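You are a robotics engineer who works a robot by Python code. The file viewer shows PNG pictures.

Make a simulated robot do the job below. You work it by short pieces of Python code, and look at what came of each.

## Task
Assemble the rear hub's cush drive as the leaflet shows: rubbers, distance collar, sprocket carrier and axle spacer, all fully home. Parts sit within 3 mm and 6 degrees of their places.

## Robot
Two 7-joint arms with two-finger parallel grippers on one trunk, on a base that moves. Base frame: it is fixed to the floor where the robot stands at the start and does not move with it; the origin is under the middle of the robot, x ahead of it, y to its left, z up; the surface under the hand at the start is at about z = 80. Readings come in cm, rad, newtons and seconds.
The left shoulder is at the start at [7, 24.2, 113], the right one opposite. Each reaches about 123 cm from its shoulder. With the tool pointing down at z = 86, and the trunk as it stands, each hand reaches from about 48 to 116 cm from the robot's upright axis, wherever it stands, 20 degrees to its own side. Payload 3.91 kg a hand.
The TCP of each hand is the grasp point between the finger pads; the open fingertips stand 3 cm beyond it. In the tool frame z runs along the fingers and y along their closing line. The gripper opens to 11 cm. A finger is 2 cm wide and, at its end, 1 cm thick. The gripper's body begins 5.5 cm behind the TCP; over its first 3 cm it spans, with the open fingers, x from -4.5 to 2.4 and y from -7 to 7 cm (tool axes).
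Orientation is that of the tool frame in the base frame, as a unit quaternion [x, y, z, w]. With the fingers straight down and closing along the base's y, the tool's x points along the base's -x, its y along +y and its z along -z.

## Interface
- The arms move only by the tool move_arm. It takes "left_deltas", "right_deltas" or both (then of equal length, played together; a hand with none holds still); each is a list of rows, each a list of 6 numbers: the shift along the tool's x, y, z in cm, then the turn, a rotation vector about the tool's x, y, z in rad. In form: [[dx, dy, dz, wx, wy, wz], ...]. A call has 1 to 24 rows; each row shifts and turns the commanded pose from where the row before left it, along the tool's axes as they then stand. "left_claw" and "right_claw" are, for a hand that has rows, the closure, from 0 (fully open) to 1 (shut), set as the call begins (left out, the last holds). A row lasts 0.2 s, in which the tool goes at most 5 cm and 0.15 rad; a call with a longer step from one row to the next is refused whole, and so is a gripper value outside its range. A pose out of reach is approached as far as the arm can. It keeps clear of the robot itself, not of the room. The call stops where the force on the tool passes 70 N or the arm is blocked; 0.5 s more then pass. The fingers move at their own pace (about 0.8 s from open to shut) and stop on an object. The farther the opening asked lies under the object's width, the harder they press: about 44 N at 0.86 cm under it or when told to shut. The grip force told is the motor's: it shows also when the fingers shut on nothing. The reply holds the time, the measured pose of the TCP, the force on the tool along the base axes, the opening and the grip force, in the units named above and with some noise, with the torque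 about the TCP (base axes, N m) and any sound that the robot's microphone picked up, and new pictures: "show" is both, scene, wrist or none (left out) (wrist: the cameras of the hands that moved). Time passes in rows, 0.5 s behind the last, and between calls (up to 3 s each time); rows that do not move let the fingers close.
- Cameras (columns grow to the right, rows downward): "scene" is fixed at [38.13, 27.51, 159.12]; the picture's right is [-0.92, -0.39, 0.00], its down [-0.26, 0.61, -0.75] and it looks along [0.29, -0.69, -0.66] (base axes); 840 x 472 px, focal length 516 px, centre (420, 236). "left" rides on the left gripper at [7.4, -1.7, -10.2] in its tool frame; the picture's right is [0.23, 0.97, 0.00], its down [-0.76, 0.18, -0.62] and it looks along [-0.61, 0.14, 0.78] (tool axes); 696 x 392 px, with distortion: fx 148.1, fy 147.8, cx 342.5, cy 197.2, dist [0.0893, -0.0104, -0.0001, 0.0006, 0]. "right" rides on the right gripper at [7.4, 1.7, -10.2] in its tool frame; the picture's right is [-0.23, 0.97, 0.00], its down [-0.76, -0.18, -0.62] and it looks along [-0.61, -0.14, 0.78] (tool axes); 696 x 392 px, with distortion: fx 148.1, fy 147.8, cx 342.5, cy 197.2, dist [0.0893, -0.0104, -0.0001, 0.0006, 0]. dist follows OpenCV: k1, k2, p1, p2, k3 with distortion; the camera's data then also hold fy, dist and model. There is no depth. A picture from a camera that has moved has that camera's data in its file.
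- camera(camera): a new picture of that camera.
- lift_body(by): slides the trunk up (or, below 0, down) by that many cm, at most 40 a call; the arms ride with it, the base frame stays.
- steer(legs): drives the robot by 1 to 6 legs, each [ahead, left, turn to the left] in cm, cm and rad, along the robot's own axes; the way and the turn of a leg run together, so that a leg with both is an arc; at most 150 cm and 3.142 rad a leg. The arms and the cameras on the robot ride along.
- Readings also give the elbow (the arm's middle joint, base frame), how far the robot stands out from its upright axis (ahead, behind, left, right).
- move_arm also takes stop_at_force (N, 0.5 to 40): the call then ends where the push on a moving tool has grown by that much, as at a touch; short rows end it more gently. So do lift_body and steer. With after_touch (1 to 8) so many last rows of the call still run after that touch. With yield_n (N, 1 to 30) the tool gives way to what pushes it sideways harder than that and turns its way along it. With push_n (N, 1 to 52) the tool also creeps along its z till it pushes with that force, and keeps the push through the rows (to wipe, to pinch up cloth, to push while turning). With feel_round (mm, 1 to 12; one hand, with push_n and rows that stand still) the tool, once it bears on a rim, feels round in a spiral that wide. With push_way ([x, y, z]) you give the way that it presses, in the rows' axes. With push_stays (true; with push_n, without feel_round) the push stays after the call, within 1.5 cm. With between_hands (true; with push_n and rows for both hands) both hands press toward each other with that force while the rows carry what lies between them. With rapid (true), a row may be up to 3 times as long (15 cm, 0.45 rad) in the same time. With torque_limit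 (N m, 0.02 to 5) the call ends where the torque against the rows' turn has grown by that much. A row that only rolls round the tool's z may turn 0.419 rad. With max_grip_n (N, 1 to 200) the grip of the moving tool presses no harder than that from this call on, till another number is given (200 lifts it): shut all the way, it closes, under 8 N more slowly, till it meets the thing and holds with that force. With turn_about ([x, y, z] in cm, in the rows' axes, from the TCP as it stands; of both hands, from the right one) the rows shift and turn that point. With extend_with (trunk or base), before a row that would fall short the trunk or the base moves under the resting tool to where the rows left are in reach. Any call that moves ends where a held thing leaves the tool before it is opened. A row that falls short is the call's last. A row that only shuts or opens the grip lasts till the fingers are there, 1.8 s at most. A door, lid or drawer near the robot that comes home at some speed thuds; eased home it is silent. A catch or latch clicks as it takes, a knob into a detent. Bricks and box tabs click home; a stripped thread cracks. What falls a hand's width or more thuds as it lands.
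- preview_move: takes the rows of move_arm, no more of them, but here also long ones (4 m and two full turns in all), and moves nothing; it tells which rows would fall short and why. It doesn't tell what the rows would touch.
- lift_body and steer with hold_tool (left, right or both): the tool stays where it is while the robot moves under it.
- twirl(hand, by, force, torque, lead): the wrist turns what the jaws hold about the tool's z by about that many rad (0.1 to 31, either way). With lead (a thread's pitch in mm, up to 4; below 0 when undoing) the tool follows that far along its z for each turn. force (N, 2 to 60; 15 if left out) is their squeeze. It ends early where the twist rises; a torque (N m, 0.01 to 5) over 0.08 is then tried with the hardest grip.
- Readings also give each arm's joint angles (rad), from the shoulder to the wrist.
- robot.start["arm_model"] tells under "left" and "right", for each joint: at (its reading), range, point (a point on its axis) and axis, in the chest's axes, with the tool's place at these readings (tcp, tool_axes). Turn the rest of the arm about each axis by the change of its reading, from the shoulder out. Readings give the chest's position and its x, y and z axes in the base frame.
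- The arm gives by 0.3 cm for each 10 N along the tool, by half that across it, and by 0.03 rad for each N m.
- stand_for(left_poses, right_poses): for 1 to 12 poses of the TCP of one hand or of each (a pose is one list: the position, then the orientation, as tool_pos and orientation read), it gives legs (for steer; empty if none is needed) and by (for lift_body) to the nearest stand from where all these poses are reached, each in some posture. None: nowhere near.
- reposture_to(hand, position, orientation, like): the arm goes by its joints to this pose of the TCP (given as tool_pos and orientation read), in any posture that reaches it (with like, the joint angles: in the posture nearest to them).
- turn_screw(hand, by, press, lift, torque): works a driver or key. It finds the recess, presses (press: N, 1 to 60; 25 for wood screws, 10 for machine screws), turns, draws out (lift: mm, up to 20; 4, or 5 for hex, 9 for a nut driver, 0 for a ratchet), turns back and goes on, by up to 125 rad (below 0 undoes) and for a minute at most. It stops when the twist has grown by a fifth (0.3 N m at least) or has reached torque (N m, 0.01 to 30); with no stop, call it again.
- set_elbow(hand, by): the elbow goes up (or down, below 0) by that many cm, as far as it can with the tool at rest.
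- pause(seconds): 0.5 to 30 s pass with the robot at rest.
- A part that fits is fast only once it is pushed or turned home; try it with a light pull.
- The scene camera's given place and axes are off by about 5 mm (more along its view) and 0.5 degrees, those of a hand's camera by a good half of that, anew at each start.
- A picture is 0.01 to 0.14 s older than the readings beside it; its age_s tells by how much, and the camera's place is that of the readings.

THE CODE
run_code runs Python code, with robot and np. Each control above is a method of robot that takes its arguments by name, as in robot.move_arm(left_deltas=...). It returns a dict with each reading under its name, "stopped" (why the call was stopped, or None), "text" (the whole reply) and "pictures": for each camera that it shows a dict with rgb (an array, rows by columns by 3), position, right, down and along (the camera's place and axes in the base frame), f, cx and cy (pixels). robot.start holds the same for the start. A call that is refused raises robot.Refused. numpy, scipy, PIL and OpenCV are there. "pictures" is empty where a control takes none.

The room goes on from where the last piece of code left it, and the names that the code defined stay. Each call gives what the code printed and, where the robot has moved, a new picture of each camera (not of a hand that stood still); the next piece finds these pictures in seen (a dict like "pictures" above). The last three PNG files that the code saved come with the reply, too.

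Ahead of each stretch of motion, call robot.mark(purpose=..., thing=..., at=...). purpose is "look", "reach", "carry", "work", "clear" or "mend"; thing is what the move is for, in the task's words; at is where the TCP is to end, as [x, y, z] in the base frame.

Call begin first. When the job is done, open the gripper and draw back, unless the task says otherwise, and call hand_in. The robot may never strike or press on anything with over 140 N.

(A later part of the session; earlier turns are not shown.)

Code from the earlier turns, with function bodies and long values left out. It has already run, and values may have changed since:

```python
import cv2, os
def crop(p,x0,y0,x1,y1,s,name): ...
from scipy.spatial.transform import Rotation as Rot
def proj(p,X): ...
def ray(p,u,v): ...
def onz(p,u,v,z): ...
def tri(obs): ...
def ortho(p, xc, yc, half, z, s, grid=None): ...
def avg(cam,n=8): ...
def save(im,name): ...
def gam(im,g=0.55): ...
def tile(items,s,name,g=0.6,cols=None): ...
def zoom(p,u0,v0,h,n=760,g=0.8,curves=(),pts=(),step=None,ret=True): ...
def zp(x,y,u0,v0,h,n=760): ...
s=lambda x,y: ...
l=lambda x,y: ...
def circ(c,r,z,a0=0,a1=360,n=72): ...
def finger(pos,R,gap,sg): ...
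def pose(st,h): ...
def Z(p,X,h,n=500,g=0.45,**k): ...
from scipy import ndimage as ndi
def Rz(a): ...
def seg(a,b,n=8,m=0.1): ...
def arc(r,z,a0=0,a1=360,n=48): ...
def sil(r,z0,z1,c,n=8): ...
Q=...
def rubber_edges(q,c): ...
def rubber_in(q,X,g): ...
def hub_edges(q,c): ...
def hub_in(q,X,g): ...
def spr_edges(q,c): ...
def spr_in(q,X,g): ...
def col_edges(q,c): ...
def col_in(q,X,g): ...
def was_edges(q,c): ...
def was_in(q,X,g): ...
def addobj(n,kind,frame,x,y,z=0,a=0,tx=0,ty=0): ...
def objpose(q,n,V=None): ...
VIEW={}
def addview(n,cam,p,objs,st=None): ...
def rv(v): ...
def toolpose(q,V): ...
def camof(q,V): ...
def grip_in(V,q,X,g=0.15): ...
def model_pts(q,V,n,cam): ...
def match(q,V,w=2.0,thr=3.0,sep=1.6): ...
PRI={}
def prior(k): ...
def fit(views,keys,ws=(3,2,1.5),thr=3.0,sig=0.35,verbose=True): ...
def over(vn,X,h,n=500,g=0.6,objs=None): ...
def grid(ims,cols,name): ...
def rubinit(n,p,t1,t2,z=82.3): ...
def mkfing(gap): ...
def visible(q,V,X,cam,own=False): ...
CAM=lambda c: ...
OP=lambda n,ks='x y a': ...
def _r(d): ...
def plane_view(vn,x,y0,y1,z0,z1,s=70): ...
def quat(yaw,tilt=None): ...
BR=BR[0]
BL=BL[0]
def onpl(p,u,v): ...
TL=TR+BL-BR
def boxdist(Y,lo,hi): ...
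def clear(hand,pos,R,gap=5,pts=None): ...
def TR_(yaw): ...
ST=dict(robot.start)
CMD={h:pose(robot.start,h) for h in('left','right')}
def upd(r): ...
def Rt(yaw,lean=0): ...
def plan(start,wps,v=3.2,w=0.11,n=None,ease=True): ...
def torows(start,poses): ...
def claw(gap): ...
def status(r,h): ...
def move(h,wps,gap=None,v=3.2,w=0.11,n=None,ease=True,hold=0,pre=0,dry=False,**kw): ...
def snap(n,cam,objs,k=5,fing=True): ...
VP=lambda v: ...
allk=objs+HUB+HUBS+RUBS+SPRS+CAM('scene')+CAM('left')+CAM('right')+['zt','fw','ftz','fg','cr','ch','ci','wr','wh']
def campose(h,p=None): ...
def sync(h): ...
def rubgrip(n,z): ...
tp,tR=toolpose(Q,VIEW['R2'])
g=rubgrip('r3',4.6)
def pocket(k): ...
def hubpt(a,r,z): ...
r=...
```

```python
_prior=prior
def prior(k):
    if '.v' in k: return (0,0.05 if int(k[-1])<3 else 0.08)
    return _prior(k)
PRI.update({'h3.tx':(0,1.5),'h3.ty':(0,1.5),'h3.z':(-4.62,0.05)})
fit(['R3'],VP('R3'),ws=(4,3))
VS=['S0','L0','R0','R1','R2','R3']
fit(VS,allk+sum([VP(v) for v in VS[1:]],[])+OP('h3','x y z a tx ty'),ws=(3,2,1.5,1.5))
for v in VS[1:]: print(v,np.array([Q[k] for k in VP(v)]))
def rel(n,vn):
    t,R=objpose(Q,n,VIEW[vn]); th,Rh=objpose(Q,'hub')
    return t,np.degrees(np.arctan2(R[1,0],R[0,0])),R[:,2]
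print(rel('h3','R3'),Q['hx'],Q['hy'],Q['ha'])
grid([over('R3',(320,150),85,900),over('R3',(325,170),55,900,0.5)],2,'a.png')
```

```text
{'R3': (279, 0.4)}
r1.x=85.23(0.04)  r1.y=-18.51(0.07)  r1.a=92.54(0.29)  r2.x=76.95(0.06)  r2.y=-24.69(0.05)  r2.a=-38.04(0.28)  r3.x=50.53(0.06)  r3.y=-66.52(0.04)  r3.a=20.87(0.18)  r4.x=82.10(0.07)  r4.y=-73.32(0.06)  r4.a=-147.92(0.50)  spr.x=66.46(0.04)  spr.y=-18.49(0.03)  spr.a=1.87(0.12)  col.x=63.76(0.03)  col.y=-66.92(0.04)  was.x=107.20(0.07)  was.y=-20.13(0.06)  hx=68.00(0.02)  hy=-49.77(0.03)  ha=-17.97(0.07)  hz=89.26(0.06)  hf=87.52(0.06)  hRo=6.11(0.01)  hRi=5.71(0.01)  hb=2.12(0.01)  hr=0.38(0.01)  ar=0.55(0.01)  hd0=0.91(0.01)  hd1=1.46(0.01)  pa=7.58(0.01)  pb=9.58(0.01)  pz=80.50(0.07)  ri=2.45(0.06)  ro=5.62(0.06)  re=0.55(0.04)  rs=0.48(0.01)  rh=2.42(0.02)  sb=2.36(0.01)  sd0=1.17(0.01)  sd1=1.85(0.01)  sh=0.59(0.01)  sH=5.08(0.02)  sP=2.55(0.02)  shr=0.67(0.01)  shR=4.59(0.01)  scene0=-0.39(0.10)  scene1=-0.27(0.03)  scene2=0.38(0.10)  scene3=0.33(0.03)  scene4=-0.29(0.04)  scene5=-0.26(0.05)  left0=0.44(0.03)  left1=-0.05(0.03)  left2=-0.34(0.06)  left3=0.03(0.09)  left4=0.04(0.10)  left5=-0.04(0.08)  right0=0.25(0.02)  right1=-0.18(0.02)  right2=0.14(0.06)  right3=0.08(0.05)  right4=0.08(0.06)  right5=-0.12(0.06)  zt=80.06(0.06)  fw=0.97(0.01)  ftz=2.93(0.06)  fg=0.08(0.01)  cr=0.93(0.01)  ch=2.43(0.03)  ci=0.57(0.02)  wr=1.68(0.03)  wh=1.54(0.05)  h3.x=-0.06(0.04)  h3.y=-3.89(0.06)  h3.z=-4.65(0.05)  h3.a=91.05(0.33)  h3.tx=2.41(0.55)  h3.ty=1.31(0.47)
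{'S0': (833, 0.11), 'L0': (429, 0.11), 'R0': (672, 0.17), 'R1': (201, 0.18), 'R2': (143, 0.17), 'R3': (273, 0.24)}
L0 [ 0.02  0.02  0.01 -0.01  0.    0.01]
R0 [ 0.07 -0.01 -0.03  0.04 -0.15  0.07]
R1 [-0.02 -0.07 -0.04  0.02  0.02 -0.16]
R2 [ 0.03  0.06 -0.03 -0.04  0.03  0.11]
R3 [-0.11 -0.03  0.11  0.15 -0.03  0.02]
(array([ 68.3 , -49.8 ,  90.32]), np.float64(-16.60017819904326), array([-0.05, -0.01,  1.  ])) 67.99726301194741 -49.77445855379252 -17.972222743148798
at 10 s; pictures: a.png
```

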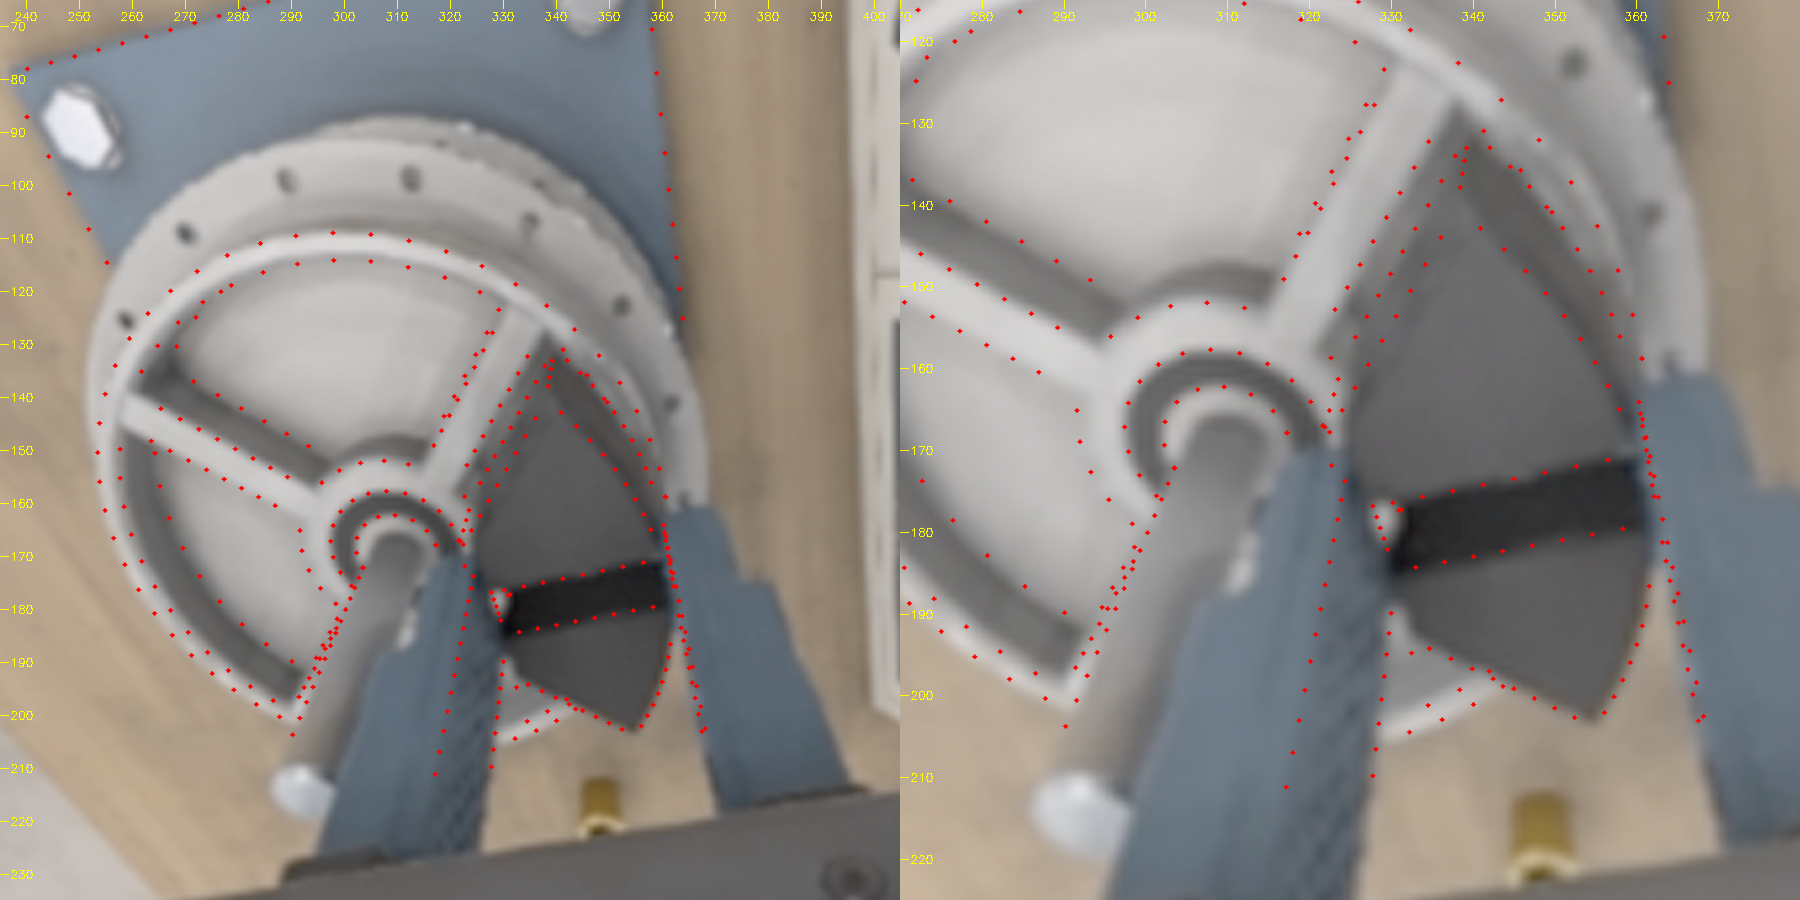

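```python
Q['h3.tx']=Q['h3.ty']=0
fit(['R3'],OP('h3','x y z a'),ws=(1.5,1.5))
def placepose(n,vn,ang,zbot,dr=-0.04):
    # tool pose (in the frame of the reported camera pose) that puts the held rubber into the pocket at angle ang
    V=VIEW[vn]; t,R=objpose(Q,n,V); tp,tR=toolpose(Q,V)
    a=np.degrees(np.arctan2(R[1,0],R[0,0])); da=(ang-a+180)%360-180
    c=t+R@[4,0,0]; c2=hubpt(ang,4+dr,zbot); D=Rz(da)
    p2=c2+D@(tp-c); print('shift',c2-c,'turn',round(da,2))
    return V['tp']+(p2-tp), D@V['tR']
p1,R1_=placepose('h3','R3',pocket(0),Q['hz']+0.45)
p2,_=placepose('h3','R3',pocket(0),Q['hf']-0.1)
print(p1,p2, np.linalg.norm(p1[:2]-[Q['hx'],Q['hy']]))
sync('right')
r=move('right',[(p1,R1_)],n=2,ease=False)
snap('R4','right',['hub','h3'])
fit(['R4'],VP('R4'),ws=(2,1.5))
print(np.array([Q[k] for k in VP('R4')]))
p2,R2_=placepose('h3','R4',pocket(0),Q['hf']-0.1)
grid([over('R4',(325,170),55,900,0.5)],1,'a.png')
```

```text
h3.x=-0.05(0.03)  h3.y=-3.93(0.01)  h3.z=-4.60(0.03)  h3.a=89.83(0.25)
{'R3': (277, 0.27)}
shift [-0.3   0.03 -0.67] turn -0.18
shift [-0.3   0.03 -2.96] turn -0.18
[ 71.79 -50.99  94.19] [ 71.79 -50.99  91.9 ] 3.9874550803672295
right t 11.0 pos [ 71.72 -51.07  94.32] err [-0.07 -0.08  0.13] rot [ 0.12  0.11 -0.33] F [0.0, -0.3, 0.0] T [0.01, 0.03, 0.02] gap 3.3 grip 19.5 stopped None
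   q [1.497, 1.265, -1.461, 1.843, 1.553, -1.611, 2.463] elbow [26.77, -74.65, 112.0] chest [1.09, -0.5, 113.1] []
mount [  7.27   1.66 -10.22] rot [ 0.04 -0.04 -0.19]

{'R4': (274, 0.27)}
[-0.05 -0.05  0.15  0.14 -0.1   0.03]
shift [ 0.04  0.02 -2.26] turn 0.12
at 11 s; pictures: scene, right, a.png
```

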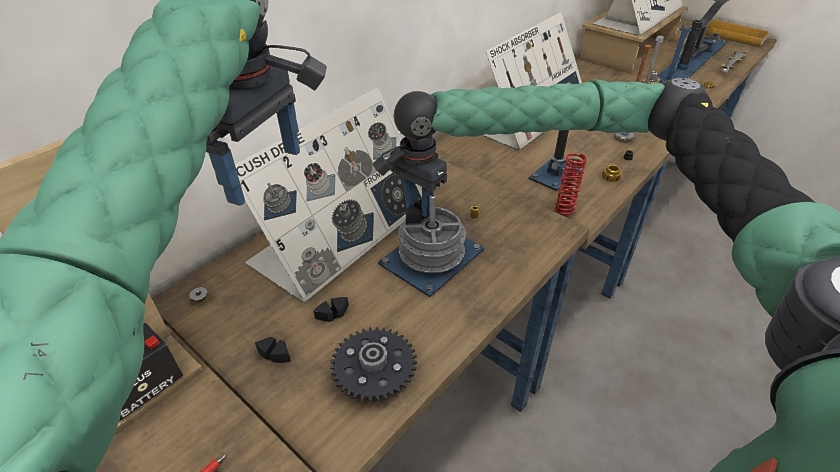

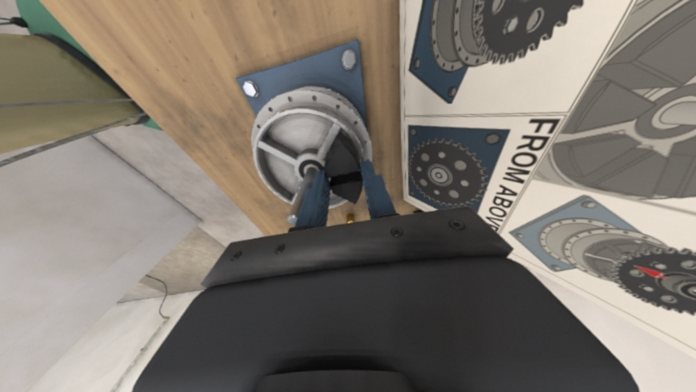

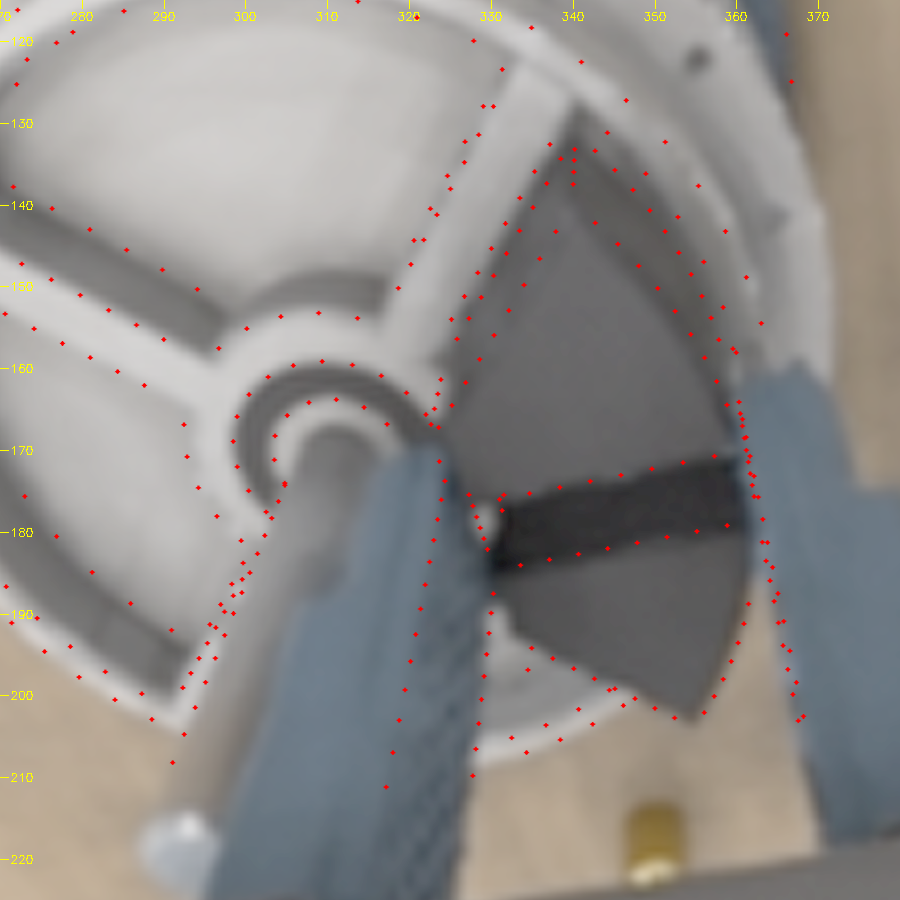

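```python
sync('right')
r=move('right',[(p2+[0,0,-0.2],R2_)],n=8,ease=False,stop_at_force=10)
print(campose('right')[0])
snap('R5','right',['hub','h3'])
grid([over('R5',(325,170),65,900,0.5)],1,'a.png')
```

```text
right t 13.1 pos [ 71.65 -51.25  92.56] err [-0.1  -0.27  0.89] rot [ 0.06  0.11 -0.47] F [-1.8, 0.4, 4.0] T [0.01, 0.01, -0.06] gap 3.3 grip 19.6 stopped stopped in row 8 (right hand): the force on the tool changed by as much as was asked; the commanded pose now lies on the row's line, as far along as the tool got
   q [1.471, 1.264, -1.463, 1.838, 1.541, -1.588, 2.461] elbow [26.74, -74.85, 111.53] chest [1.04, -0.47, 113.08] []
t: 13.1
left_tool_pos: [77.7, -15.51, 124.17]
left_orientation: [-0.001, 1.0, 0.001, -0.001]
left_contact_force: [0.2, -0.1, -0.2]
left_wrist_torque: [-0.01, 0.0, 0.0]
left_finger_gap: 10.98
left_gripper_force: 0.1
left_joint angles: [1.894, 0.168, -1.428, 1.361, -1.297, 1.817, -1.888]
left_elbow: [58.04, 29.64, 130.58]
right_tool_pos: [71.65, -51.25, 92.56]
right_orientation: [0.811, 0.586, -0.001, -0.002]
right_contact_force: [-1.8, 0.4, 4.0]
right_wrist_torque: [0.01, 0.01, -0.06]
right_finger_gap: 3.3
right_gripper_force: 19.6
right_joint angles: [1.471, 1.264, -1.463, 1.838, 1.541, -1.588, 2.461]
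right_elbow: [26.74, -74.85, 111.53]
right joints allow a turn about the tool's z of: [0.524, -5.411]
trunk travel left (down, up): [-57.6, 36.4]
robot x, y, heading: [0.12, -0.02, -0.001]
stands out: [83.3, 27.0, 37.5, 83.6]
chest position: [1.04, -0.47, 113.08]
chest axes: [[1.0, 0.0, -0.0091], [0.0, 1.0, 0.0043], [0.0091, -0.0043, 0.9999]]
stopped in row 8 (right hand): the force on the tool changed by as much as was asked; the commanded pose now lies on the row's line, as far along as the tool got
[ 71.92 -50.99  92.36]
mount [  7.52   1.86 -10.23] rot [-0.01  0.05 -0.16]
at 13 s; pictures: scene, right, a.png
```

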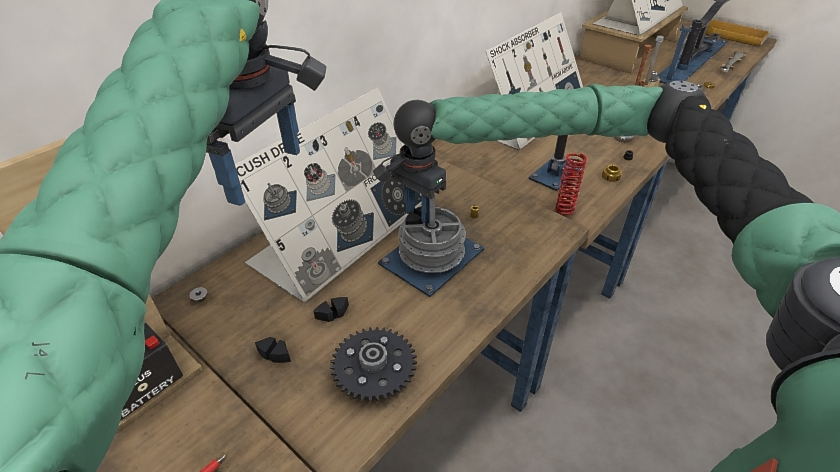

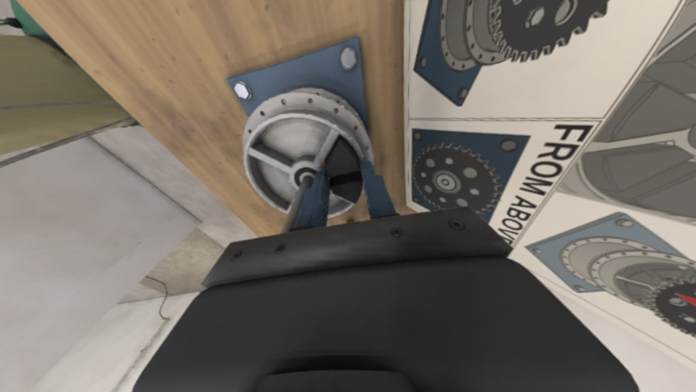

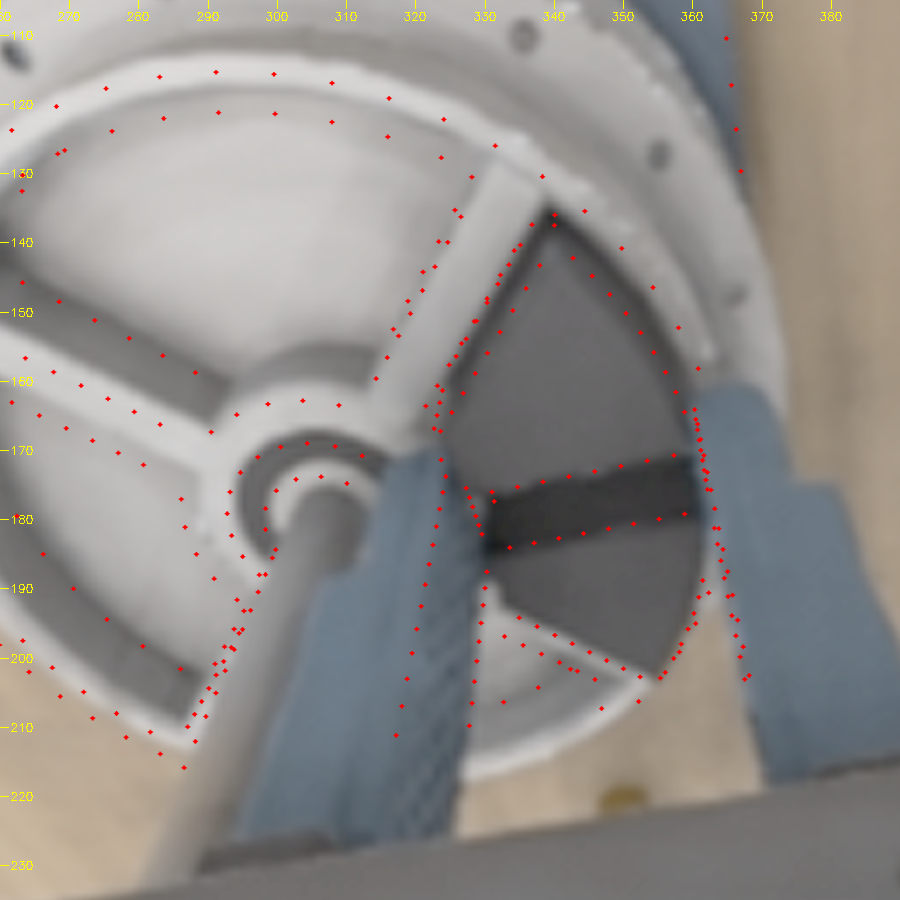

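```python
def prior(k):
    if '.v' in k: return (0,0.09 if int(k[-1])<3 else 0.1)
    return _prior(k)
fit(['R5'],VP('R5'),ws=(4,3,2))
VS=['S0','L0','R0','R1','R2','R3','R4','R5']
PRI.update({'h3.z':(-4.62,0.1)})
fit(VS,allk+sum([VP(v) for v in VS[1:]],[])+OP('h3','x y z a'),ws=(2,1.5,1.5))
for v in VS[1:]: print(v,np.array([Q[k] for k in VP(v)]),toolpose(Q,VIEW[v])[0])
print(rel('h3','R5'),Q['hx'],Q['hy'],Q['ha'])
S1=avg('scene'); addview('S1','scene',S1,['hub'])
grid([over('R5',(325,170),65,800,0.5),zoom(S1,425,205,35,800,0.6)],2,'a.png')
```

```text
{'R5': (269, 0.28)}
r1.x=85.22(0.04)  r1.y=-18.40(0.07)  r1.a=92.50(0.29)  r2.x=77.01(0.06)  r2.y=-24.71(0.05)  r2.a=-38.07(0.28)  r3.x=50.61(0.06)  r3.y=-66.50(0.05)  r3.a=20.91(0.18)  r4.x=82.06(0.07)  r4.y=-73.33(0.07)  r4.a=-147.94(0.50)  spr.x=66.45(0.04)  spr.y=-18.47(0.03)  spr.a=1.91(0.12)  col.x=63.78(0.03)  col.y=-66.93(0.05)  was.x=107.24(0.07)  was.y=-20.09(0.07)  hx=68.01(0.03)  hy=-49.78(0.03)  ha=-17.95(0.07)  hz=89.17(0.07)  hf=87.41(0.07)  hRo=6.12(0.01)  hRi=5.72(0.01)  hb=2.11(0.01)  hr=0.38(0.00)  ar=0.55(0.01)  hd0=0.92(0.01)  hd1=1.46(0.01)  pa=7.57(0.01)  pb=9.57(0.01)  pz=80.43(0.08)  ri=2.39(0.05)  ro=5.56(0.05)  re=0.50(0.04)  rs=0.48(0.01)  rh=2.45(0.02)  sb=2.36(0.01)  sd0=1.17(0.01)  sd1=1.85(0.01)  sh=0.59(0.01)  sH=5.11(0.02)  sP=2.57(0.02)  shr=0.68(0.01)  shR=4.60(0.01)  scene0=-0.46(0.11)  scene1=-0.28(0.03)  scene2=0.39(0.11)  scene3=0.36(0.04)  scene4=-0.29(0.04)  scene5=-0.22(0.06)  left0=0.44(0.03)  left1=-0.06(0.03)  left2=-0.29(0.07)  left3=0.02(0.10)  left4=0.07(0.12)  left5=-0.05(0.09)  right0=0.25(0.02)  right1=-0.20(0.02)  right2=0.18(0.07)  right3=0.02(0.05)  right4=0.11(0.06)  right5=-0.15(0.07)  zt=79.94(0.08)  fw=0.97(0.01)  ftz=2.99(0.07)  fg=0.08(0.01)  cr=0.93(0.01)  ch=2.42(0.03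)  ci=0.57(0.02)  wr=1.68(0.03)  wh=1.54(0.05)  h3.x=-0.03(0.03)  h3.y=-3.87(0.06)  h3.z=-4.66(0.07)  h3.a=90.43(0.17)
{'S0': (834, 0.11), 'L0': (428, 0.11), 'R0': (667, 0.17), 'R1': (201, 0.18), 'R2': (145, 0.17), 'R3': (277, 0.24), 'R4': (274, 0.26), 'R5': (268, 0.24)}
L0 [ 0.03  0.06  0.01 -0.02  0.01  0.03] [ 77.69 -15.53 124.26]
R0 [ 0.1  -0.03 -0.08  0.02 -0.17  0.08] [ 60.07 -65.43 117.71]
R1 [-0.01 -0.09 -0.09  0.01  0.05 -0.19] [ 54.17 -65.06  90.77]
R2 [ 0.04  0.05 -0.08 -0.06  0.05  0.09] [ 54.03 -64.9   84.61]
R3 [-0.11 -0.03  0.09  0.11 -0.02  0.02] [ 71.99 -51.05  94.95]
R4 [-0.05 -0.06  0.12  0.12 -0.11  0.04] [ 71.65 -51.05  94.25]
R5 [-0.17 -0.08  0.14  0.05 -0.08  0.02] [ 71.75 -51.07  92.49]
(array([ 68.07, -49.82,  87.85]), np.float64(-17.687917474282496), array([ 0., -0.,  1.])) 68.00507767183285 -49.77576273706935 -17.95372237145132
at 13 s; pictures: a.png
```

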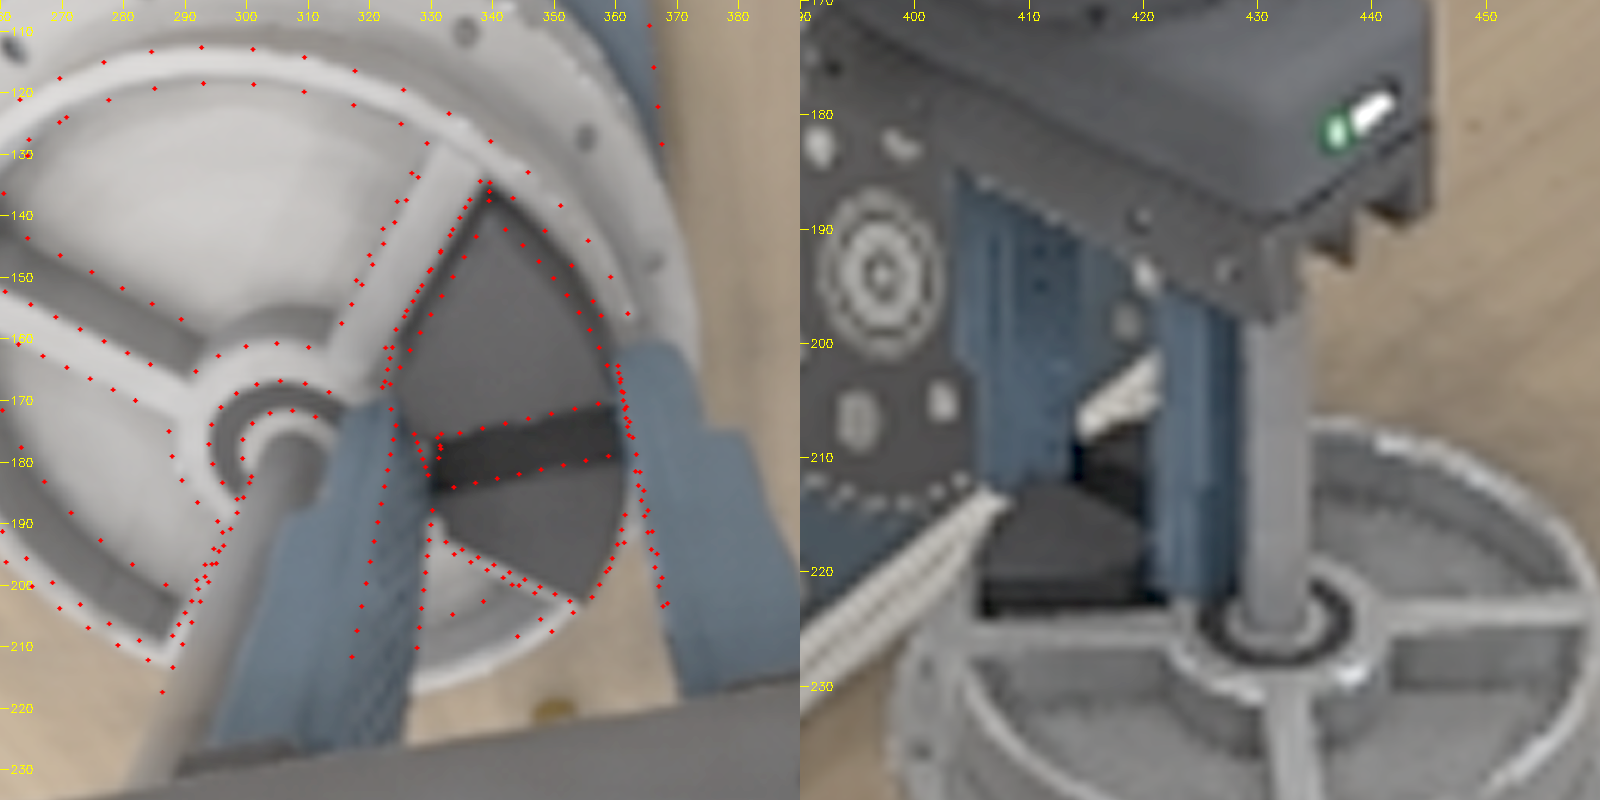

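```python
def here(h,r=None):
    a=pose(r or ST,h); b=campose(h)
    return (a[0]+b[0])/2, Rot.from_matrix([a[1],b[1]]).mean().as_matrix()
def sync(h): CMD[h]=here(h); return CMD[h]
robot.mark(purpose='work',thing='cush rubber',at=[71.7,-51.0,92.1])
p,R=sync('right')
r=move('right',[(p+[0,0,-0.9],R)],n=5,ease=False,hold=2,stop_at_force=20)
snap('R6','right',['hub','h3'])
fit(['R6'],VP('R6'),ws=(3,2,1.5)); print(toolpose(Q,VIEW['R6'])[0],rel('h3','R6'))
grid([over('R6',(325,170),65,800,0.5),zoom(avg('scene'),425,205,35,800,0.6)],2,'a.png')
```

```text
right t 15.1 pos [ 71.67 -51.24  92.54] err [-0.11 -0.12  0.98] rot [ 0.    0.17 -0.17] F [-2.5, 1.0, 2.7] T [0.04, 0.05, -0.13] gap 3.3 grip 20.4 stopped stopped in row 7 (right hand): the force on the tool changed by as much as was asked; the commanded pose now lies on the row's line, as far along as the tool got
   q [1.466, 1.262, -1.457, 1.836, 1.539, -1.59, 2.463] elbow [26.95, -74.52, 111.29] chest [1.02, -0.37, 113.05] []
t: 15.1
left_tool_pos: [77.69, -15.5, 124.2]
left_orientation: [-0.001, 1.0, 0.001, -0.001]
left_contact_force: [-0.1, -0.8, -0.2]
left_mean force: [-0.11, 0.11, 0.05]
left_wrist_torque: [0.0, 0.01, 0.03]
left_finger_gap: 10.98
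left_gripper_force: 0.0
left_joint angles: [1.894, 0.168, -1.428, 1.361, -1.297, 1.817, -1.89]
left_elbow: [58.04, 29.64, 130.58]
right_tool_pos: [71.67, -51.24, 92.54]
right_orientation: [0.811, 0.585, -0.002, -0.003]
right_contact_force: [-2.5, 1.0, 2.7]
right_mean force: [-4.1, 0.08, 22.76]
right_wrist_torque: [0.04, 0.05, -0.13]
right_finger_gap: 3.3
right_gripper_force: 20.4
right_joint angles: [1.466, 1.262, -1.457, 1.836, 1.539, -1.59, 2.463]
right_elbow: [26.95, -74.52, 111.29]
right joints allow a turn about the tool's z of: [0.524, -5.411]
trunk travel left (down, up): [-57.6, 36.4]
robot x, y, heading: [0.12, -0.02, -0.001]
stands out: [83.3, 27.0, 37.5, 83.5]
chest position: [1.02, -0.37, 113.05]
chest axes: [[1.0, 0.0001, -0.009], [-0.0001, 1.0, 0.0042], [0.009, -0.0042, 1.0]]
stopped in row 7 (right hand): the force on the tool changed by as much as was asked; the commanded pose now lies on the row's line, as far along as the tool got
mount [  7.42   1.67 -10.27] rot [-0.24  0.04 -0.25]

{'R6': (269, 0.21)}
[ 71.78 -51.05  92.49] (array([ 68.1 , -49.8 ,  87.84]), np.float64(-17.738661814531692), array([ 0., -0.,  1.]))
at 15 s; pictures: scene, a.png
```

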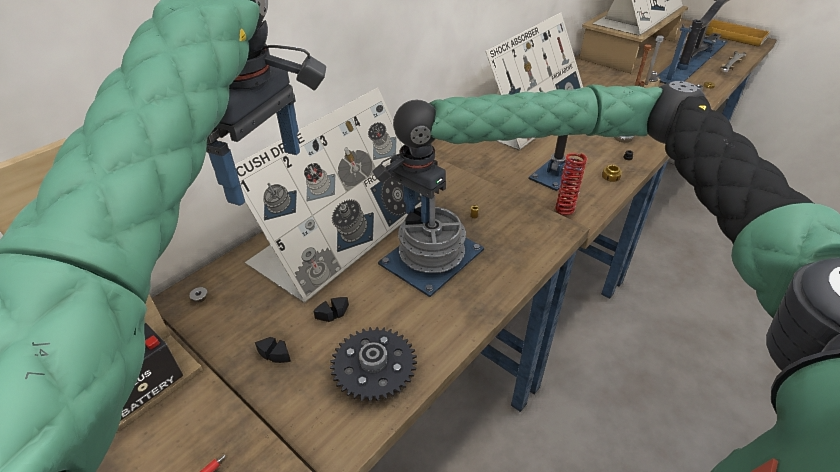

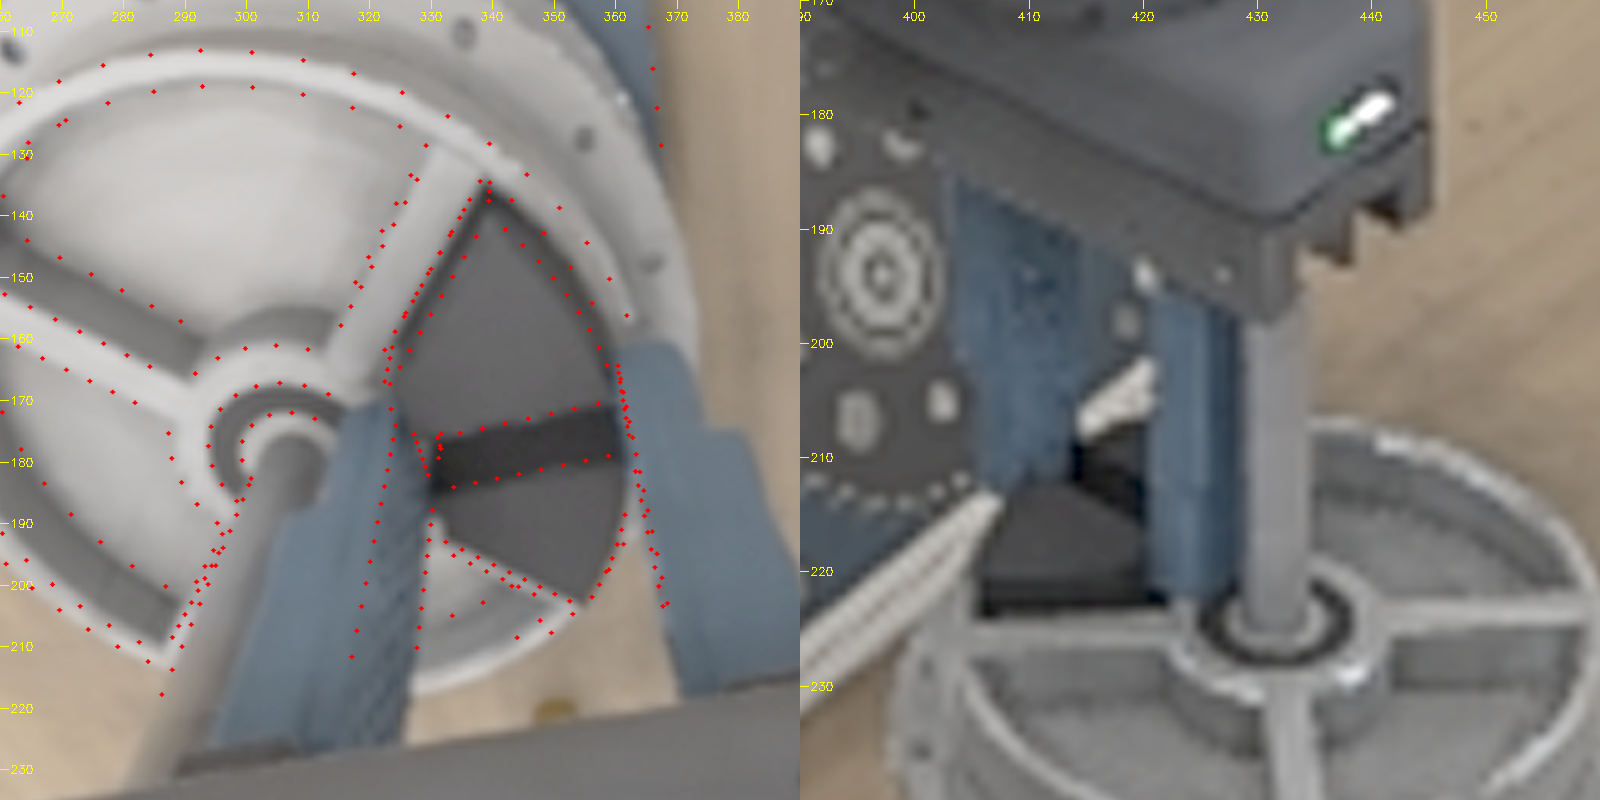

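```python
robot.mark(purpose='clear',thing='cush rubber',at=[71.9,-51.1,94.5])
p,R=sync('right'); out=Rz(pocket(0))@[1,0,0]
r=move('right',[(p+out*0.12+[0,0,0.08],R)],gap=3.85,n=1,ease=False,hold=2)
addobj('pA','rub','world',Q['hx'],Q['hy'],87.6,pocket(0))
snap('R7','right',['hub','pA'])
PRI['pA.z']=(87.6,1)
fit(['R7'],VP('R7')+OP('pA','x y z a'),ws=(3,2,1.5)); print(toolpose(Q,VIEW['R7'])[0])
grid([over('R7',(325,170),65,800,0.5),zoom(avg('scene'),425,205,35,800,0.6)],2,'a.png')
```

```text
right t 15.9 pos [ 72.   -51.29  92.64] err [ 0.16 -0.12  0.1 ] rot [-0.01 -0.04  0.03] F [-0.7, 0.6, -0.3] T [0.02, 0.01, 0.03] gap 3.81 grip 0.1 stopped None
   q [1.468, 1.26, -1.456, 1.831, 1.543, -1.593, 2.461] elbow [26.91, -74.55, 111.29] chest [1.11, -0.55, 112.95] []
mount [  7.31   1.74 -10.31] rot [0.13 0.03 0.1 ]
pA.x=68.11(0.02)  pA.y=-49.76(0.04)  pA.z=88.16(0.05)  pA.a=-15.62(0.24)
{'R7': (277, 0.35)}
[ 71.98 -51.18  92.58]
at 16 s; pictures: scene, right, a.png
```

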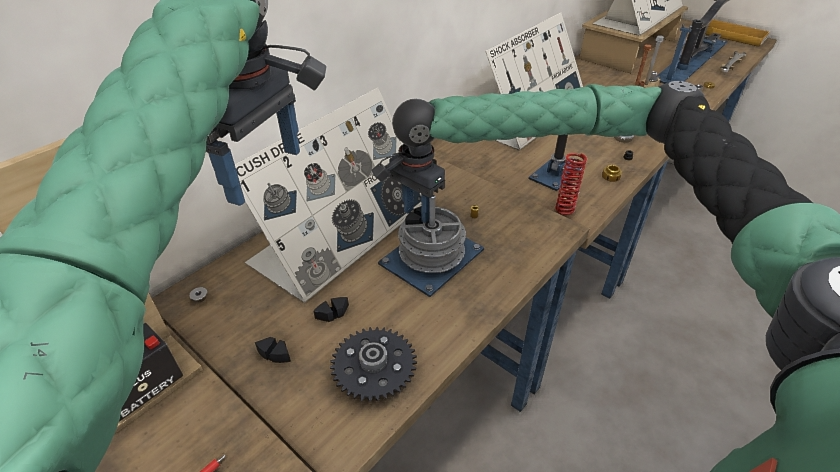

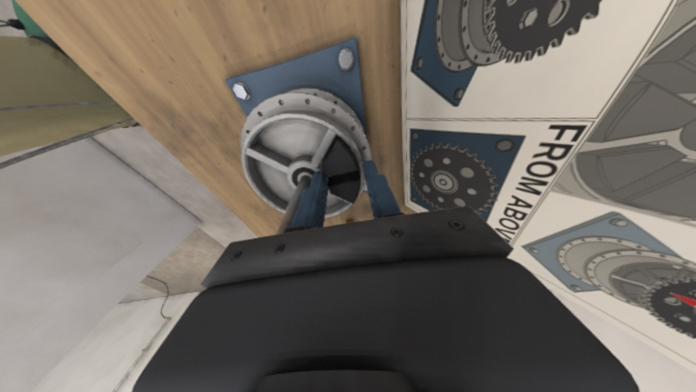

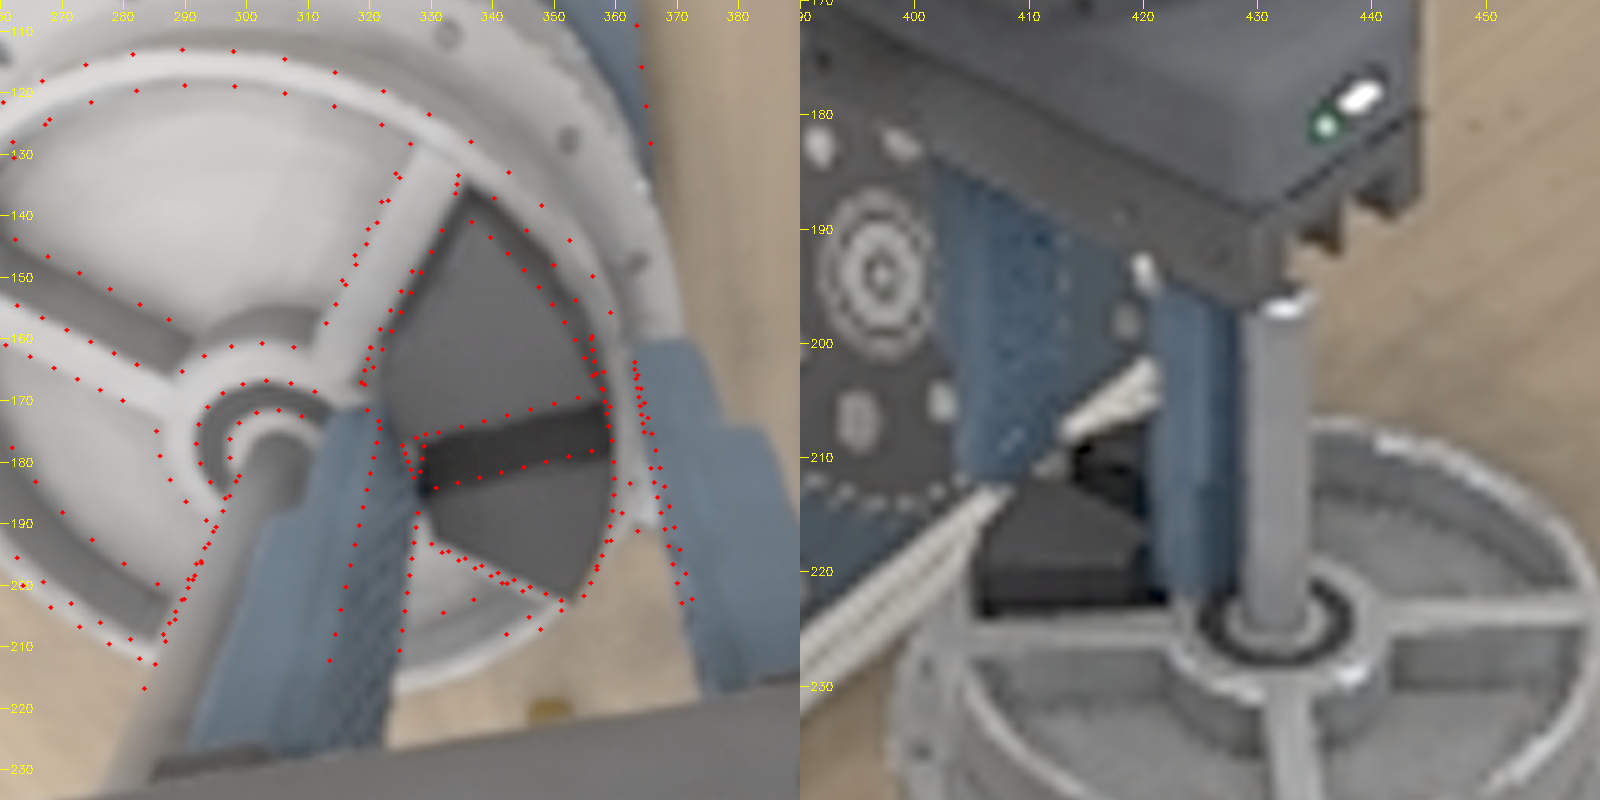

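```python
eU=(BR-BL)/np.linalg.norm(BR-BL); eV=(TL-BL)-((TL-BL)@eU)*eU; print(np.linalg.norm(BR-BL),np.linalg.norm(eV)); eV/=np.linalg.norm(eV)
def leaf(vn,u0,u1,v0,v1,s=60,g=1.0):
    cam=camof(Q,VIEW[vn]); vv,uu=np.meshgrid(np.arange(v1,v0,-1/s),np.arange(u0,u1,1/s),indexing='ij')
    X=BL+uu[...,None]*eU+vv[...,None]*eV; uv=proj(cam,X).astype(np.float32)
    im=cv2.remap(cam['rgb'],uv[...,0],uv[...,1],cv2.INTER_CUBIC).astype(float)
    return np.clip((im-60)*1.6,0,255).astype(np.uint8)
save(leaf('R3',10,42,0,28,45),'a.png')
save(leaf('R3',19,33,12,22,100),'b.png')
```

```text
41.894993902855276 29.761929157930847
code26:5: RuntimeWarning: overflow encountered in cast
  X=BL+uu[...,None]*eU+vv[...,None]*eV; uv=proj(cam,X).astype(np.float32)
at 16 s; pictures: a.png, b.png
```

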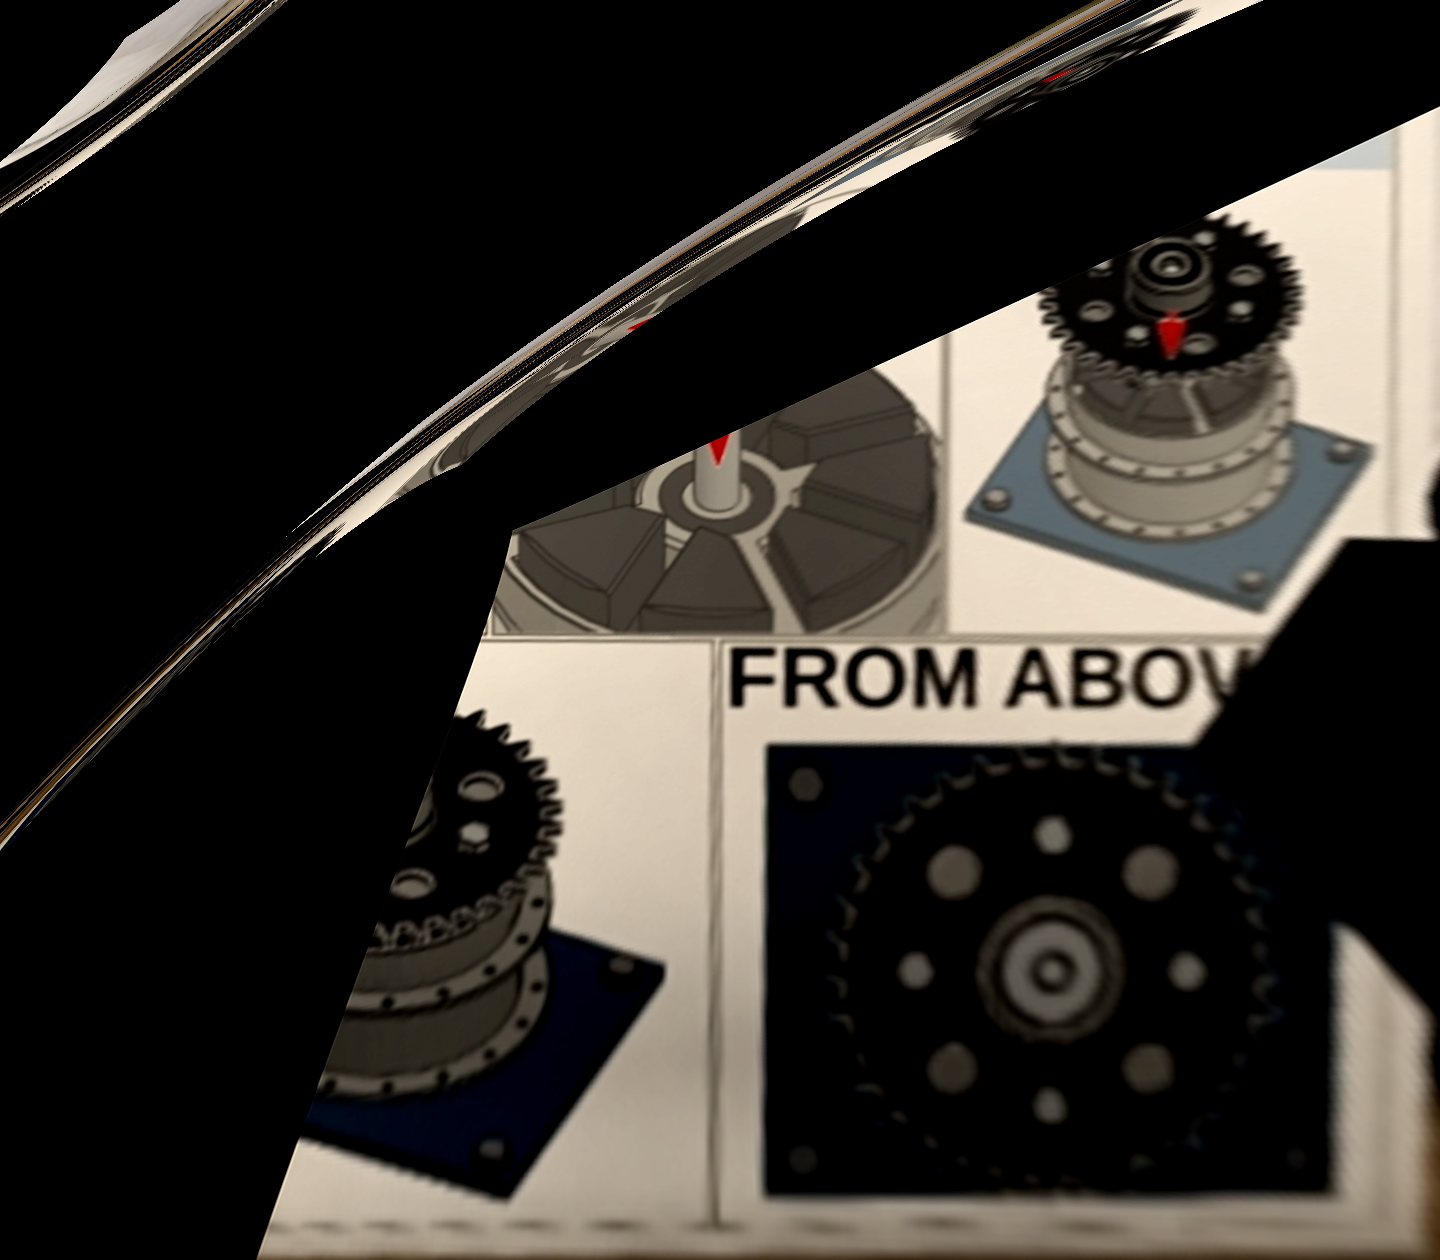

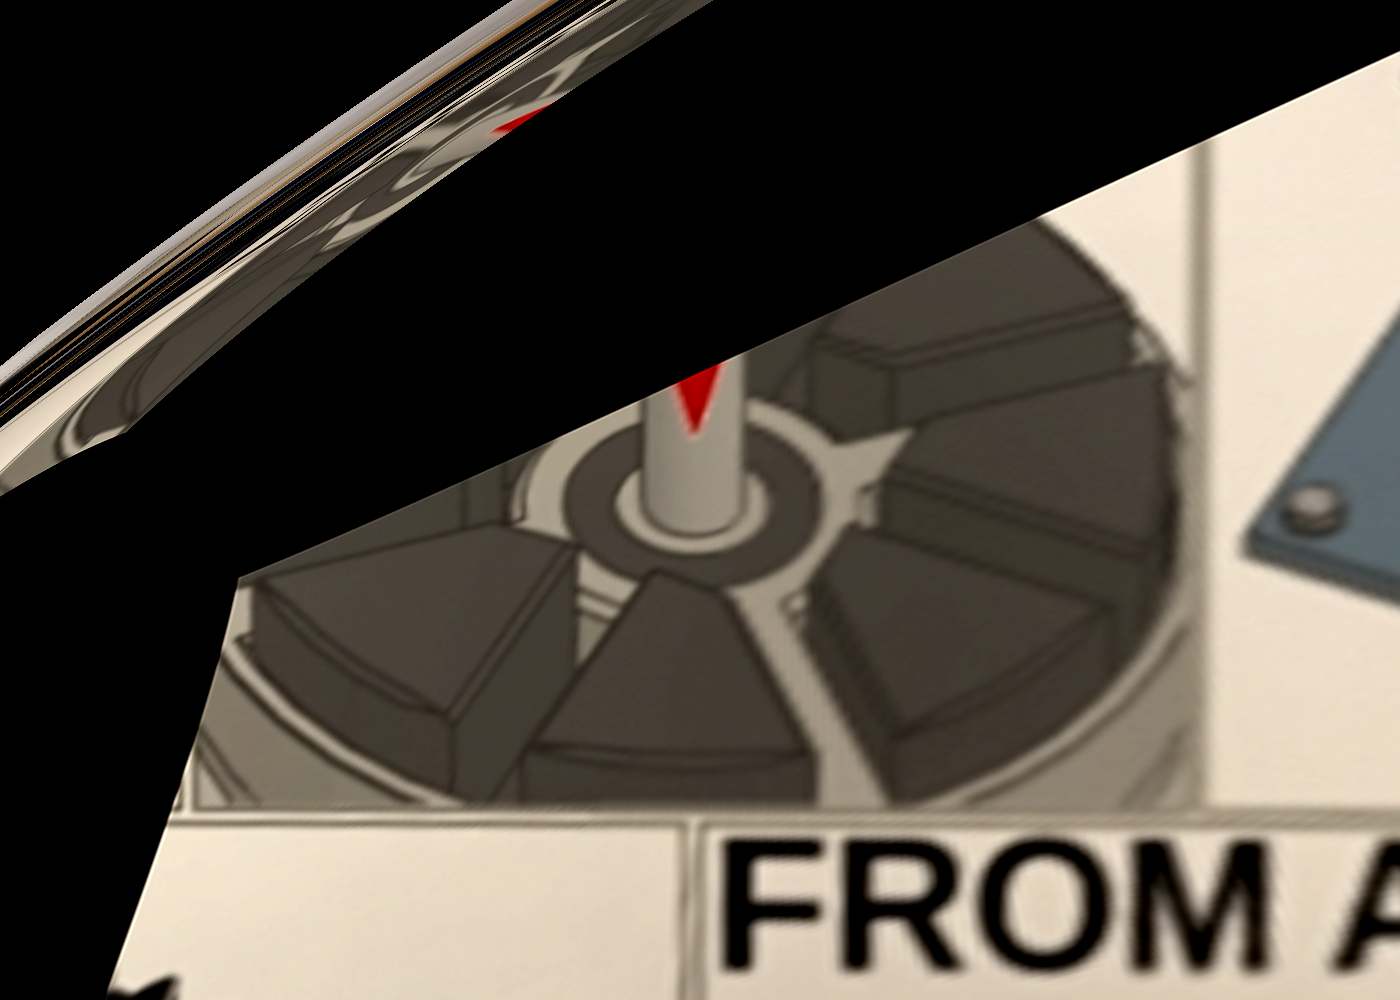

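```python
def patch(vn,xc,yc,half,z,s=5):
    im=ortho(camof(Q,VIEW[vn]),xc,yc,half,z,s).astype(float).mean(-1)
    a=ndi.gaussian_filter(im,1.2)-ndi.gaussian_filter(im,6); a=a[6:-6,6:-6]; return (a-a.mean())/a.std()
for va,vb,xc,yc in(('R1','S0',53,-56,),('R2','S0',53,-56),('R1','R3',56,-56),('R2','R3',56,-56),('R1','S0',50,-59),('R3','S0',59,-42),('R3','S0',58,-48),('R3','R0',58,-45),('R3','L0',72,-35),('R3','S0',72,-35),('L0','S0',95,-20),('R1','R0',53,-56)):
    zs=np.arange(78.5,81.5,0.05); c=[(patch(va,xc,yc,4,z)*patch(vb,xc,yc,4,z)).mean() for z in zs]
    print(va,vb,xc,yc,'z',round(zs[np.argmax(c)],2),'ncc',round(max(c),2))
grid([over('R2','r3',45,800,0.45,objs=[]),over('R2',(440,70),40,800,0.7,objs=[])],2,'a.png')
```

```text
R1 S0 53 -56 z 80.15 ncc 0.25
R2 S0 53 -56 z 79.6 ncc 0.17
R1 R3 56 -56 z 79.45 ncc 0.07
R2 R3 56 -56 z 81.45 ncc 0.07
R1 S0 50 -59 z 79.85 ncc 0.93
R3 S0 59 -42 z 79.85 ncc 0.27
R3 S0 58 -48 z 79.25 ncc 0.15
R3 R0 58 -45 z 78.5 ncc 0.01
R3 L0 72 -35 z 81.45 ncc -0.02
R3 S0 72 -35 z 81.45 ncc 0.13
L0 S0 95 -20 z 79.95 ncc 0.98
R1 R0 53 -56 z 78.5 ncc 0.32
at 16 s; pictures: a.png
```

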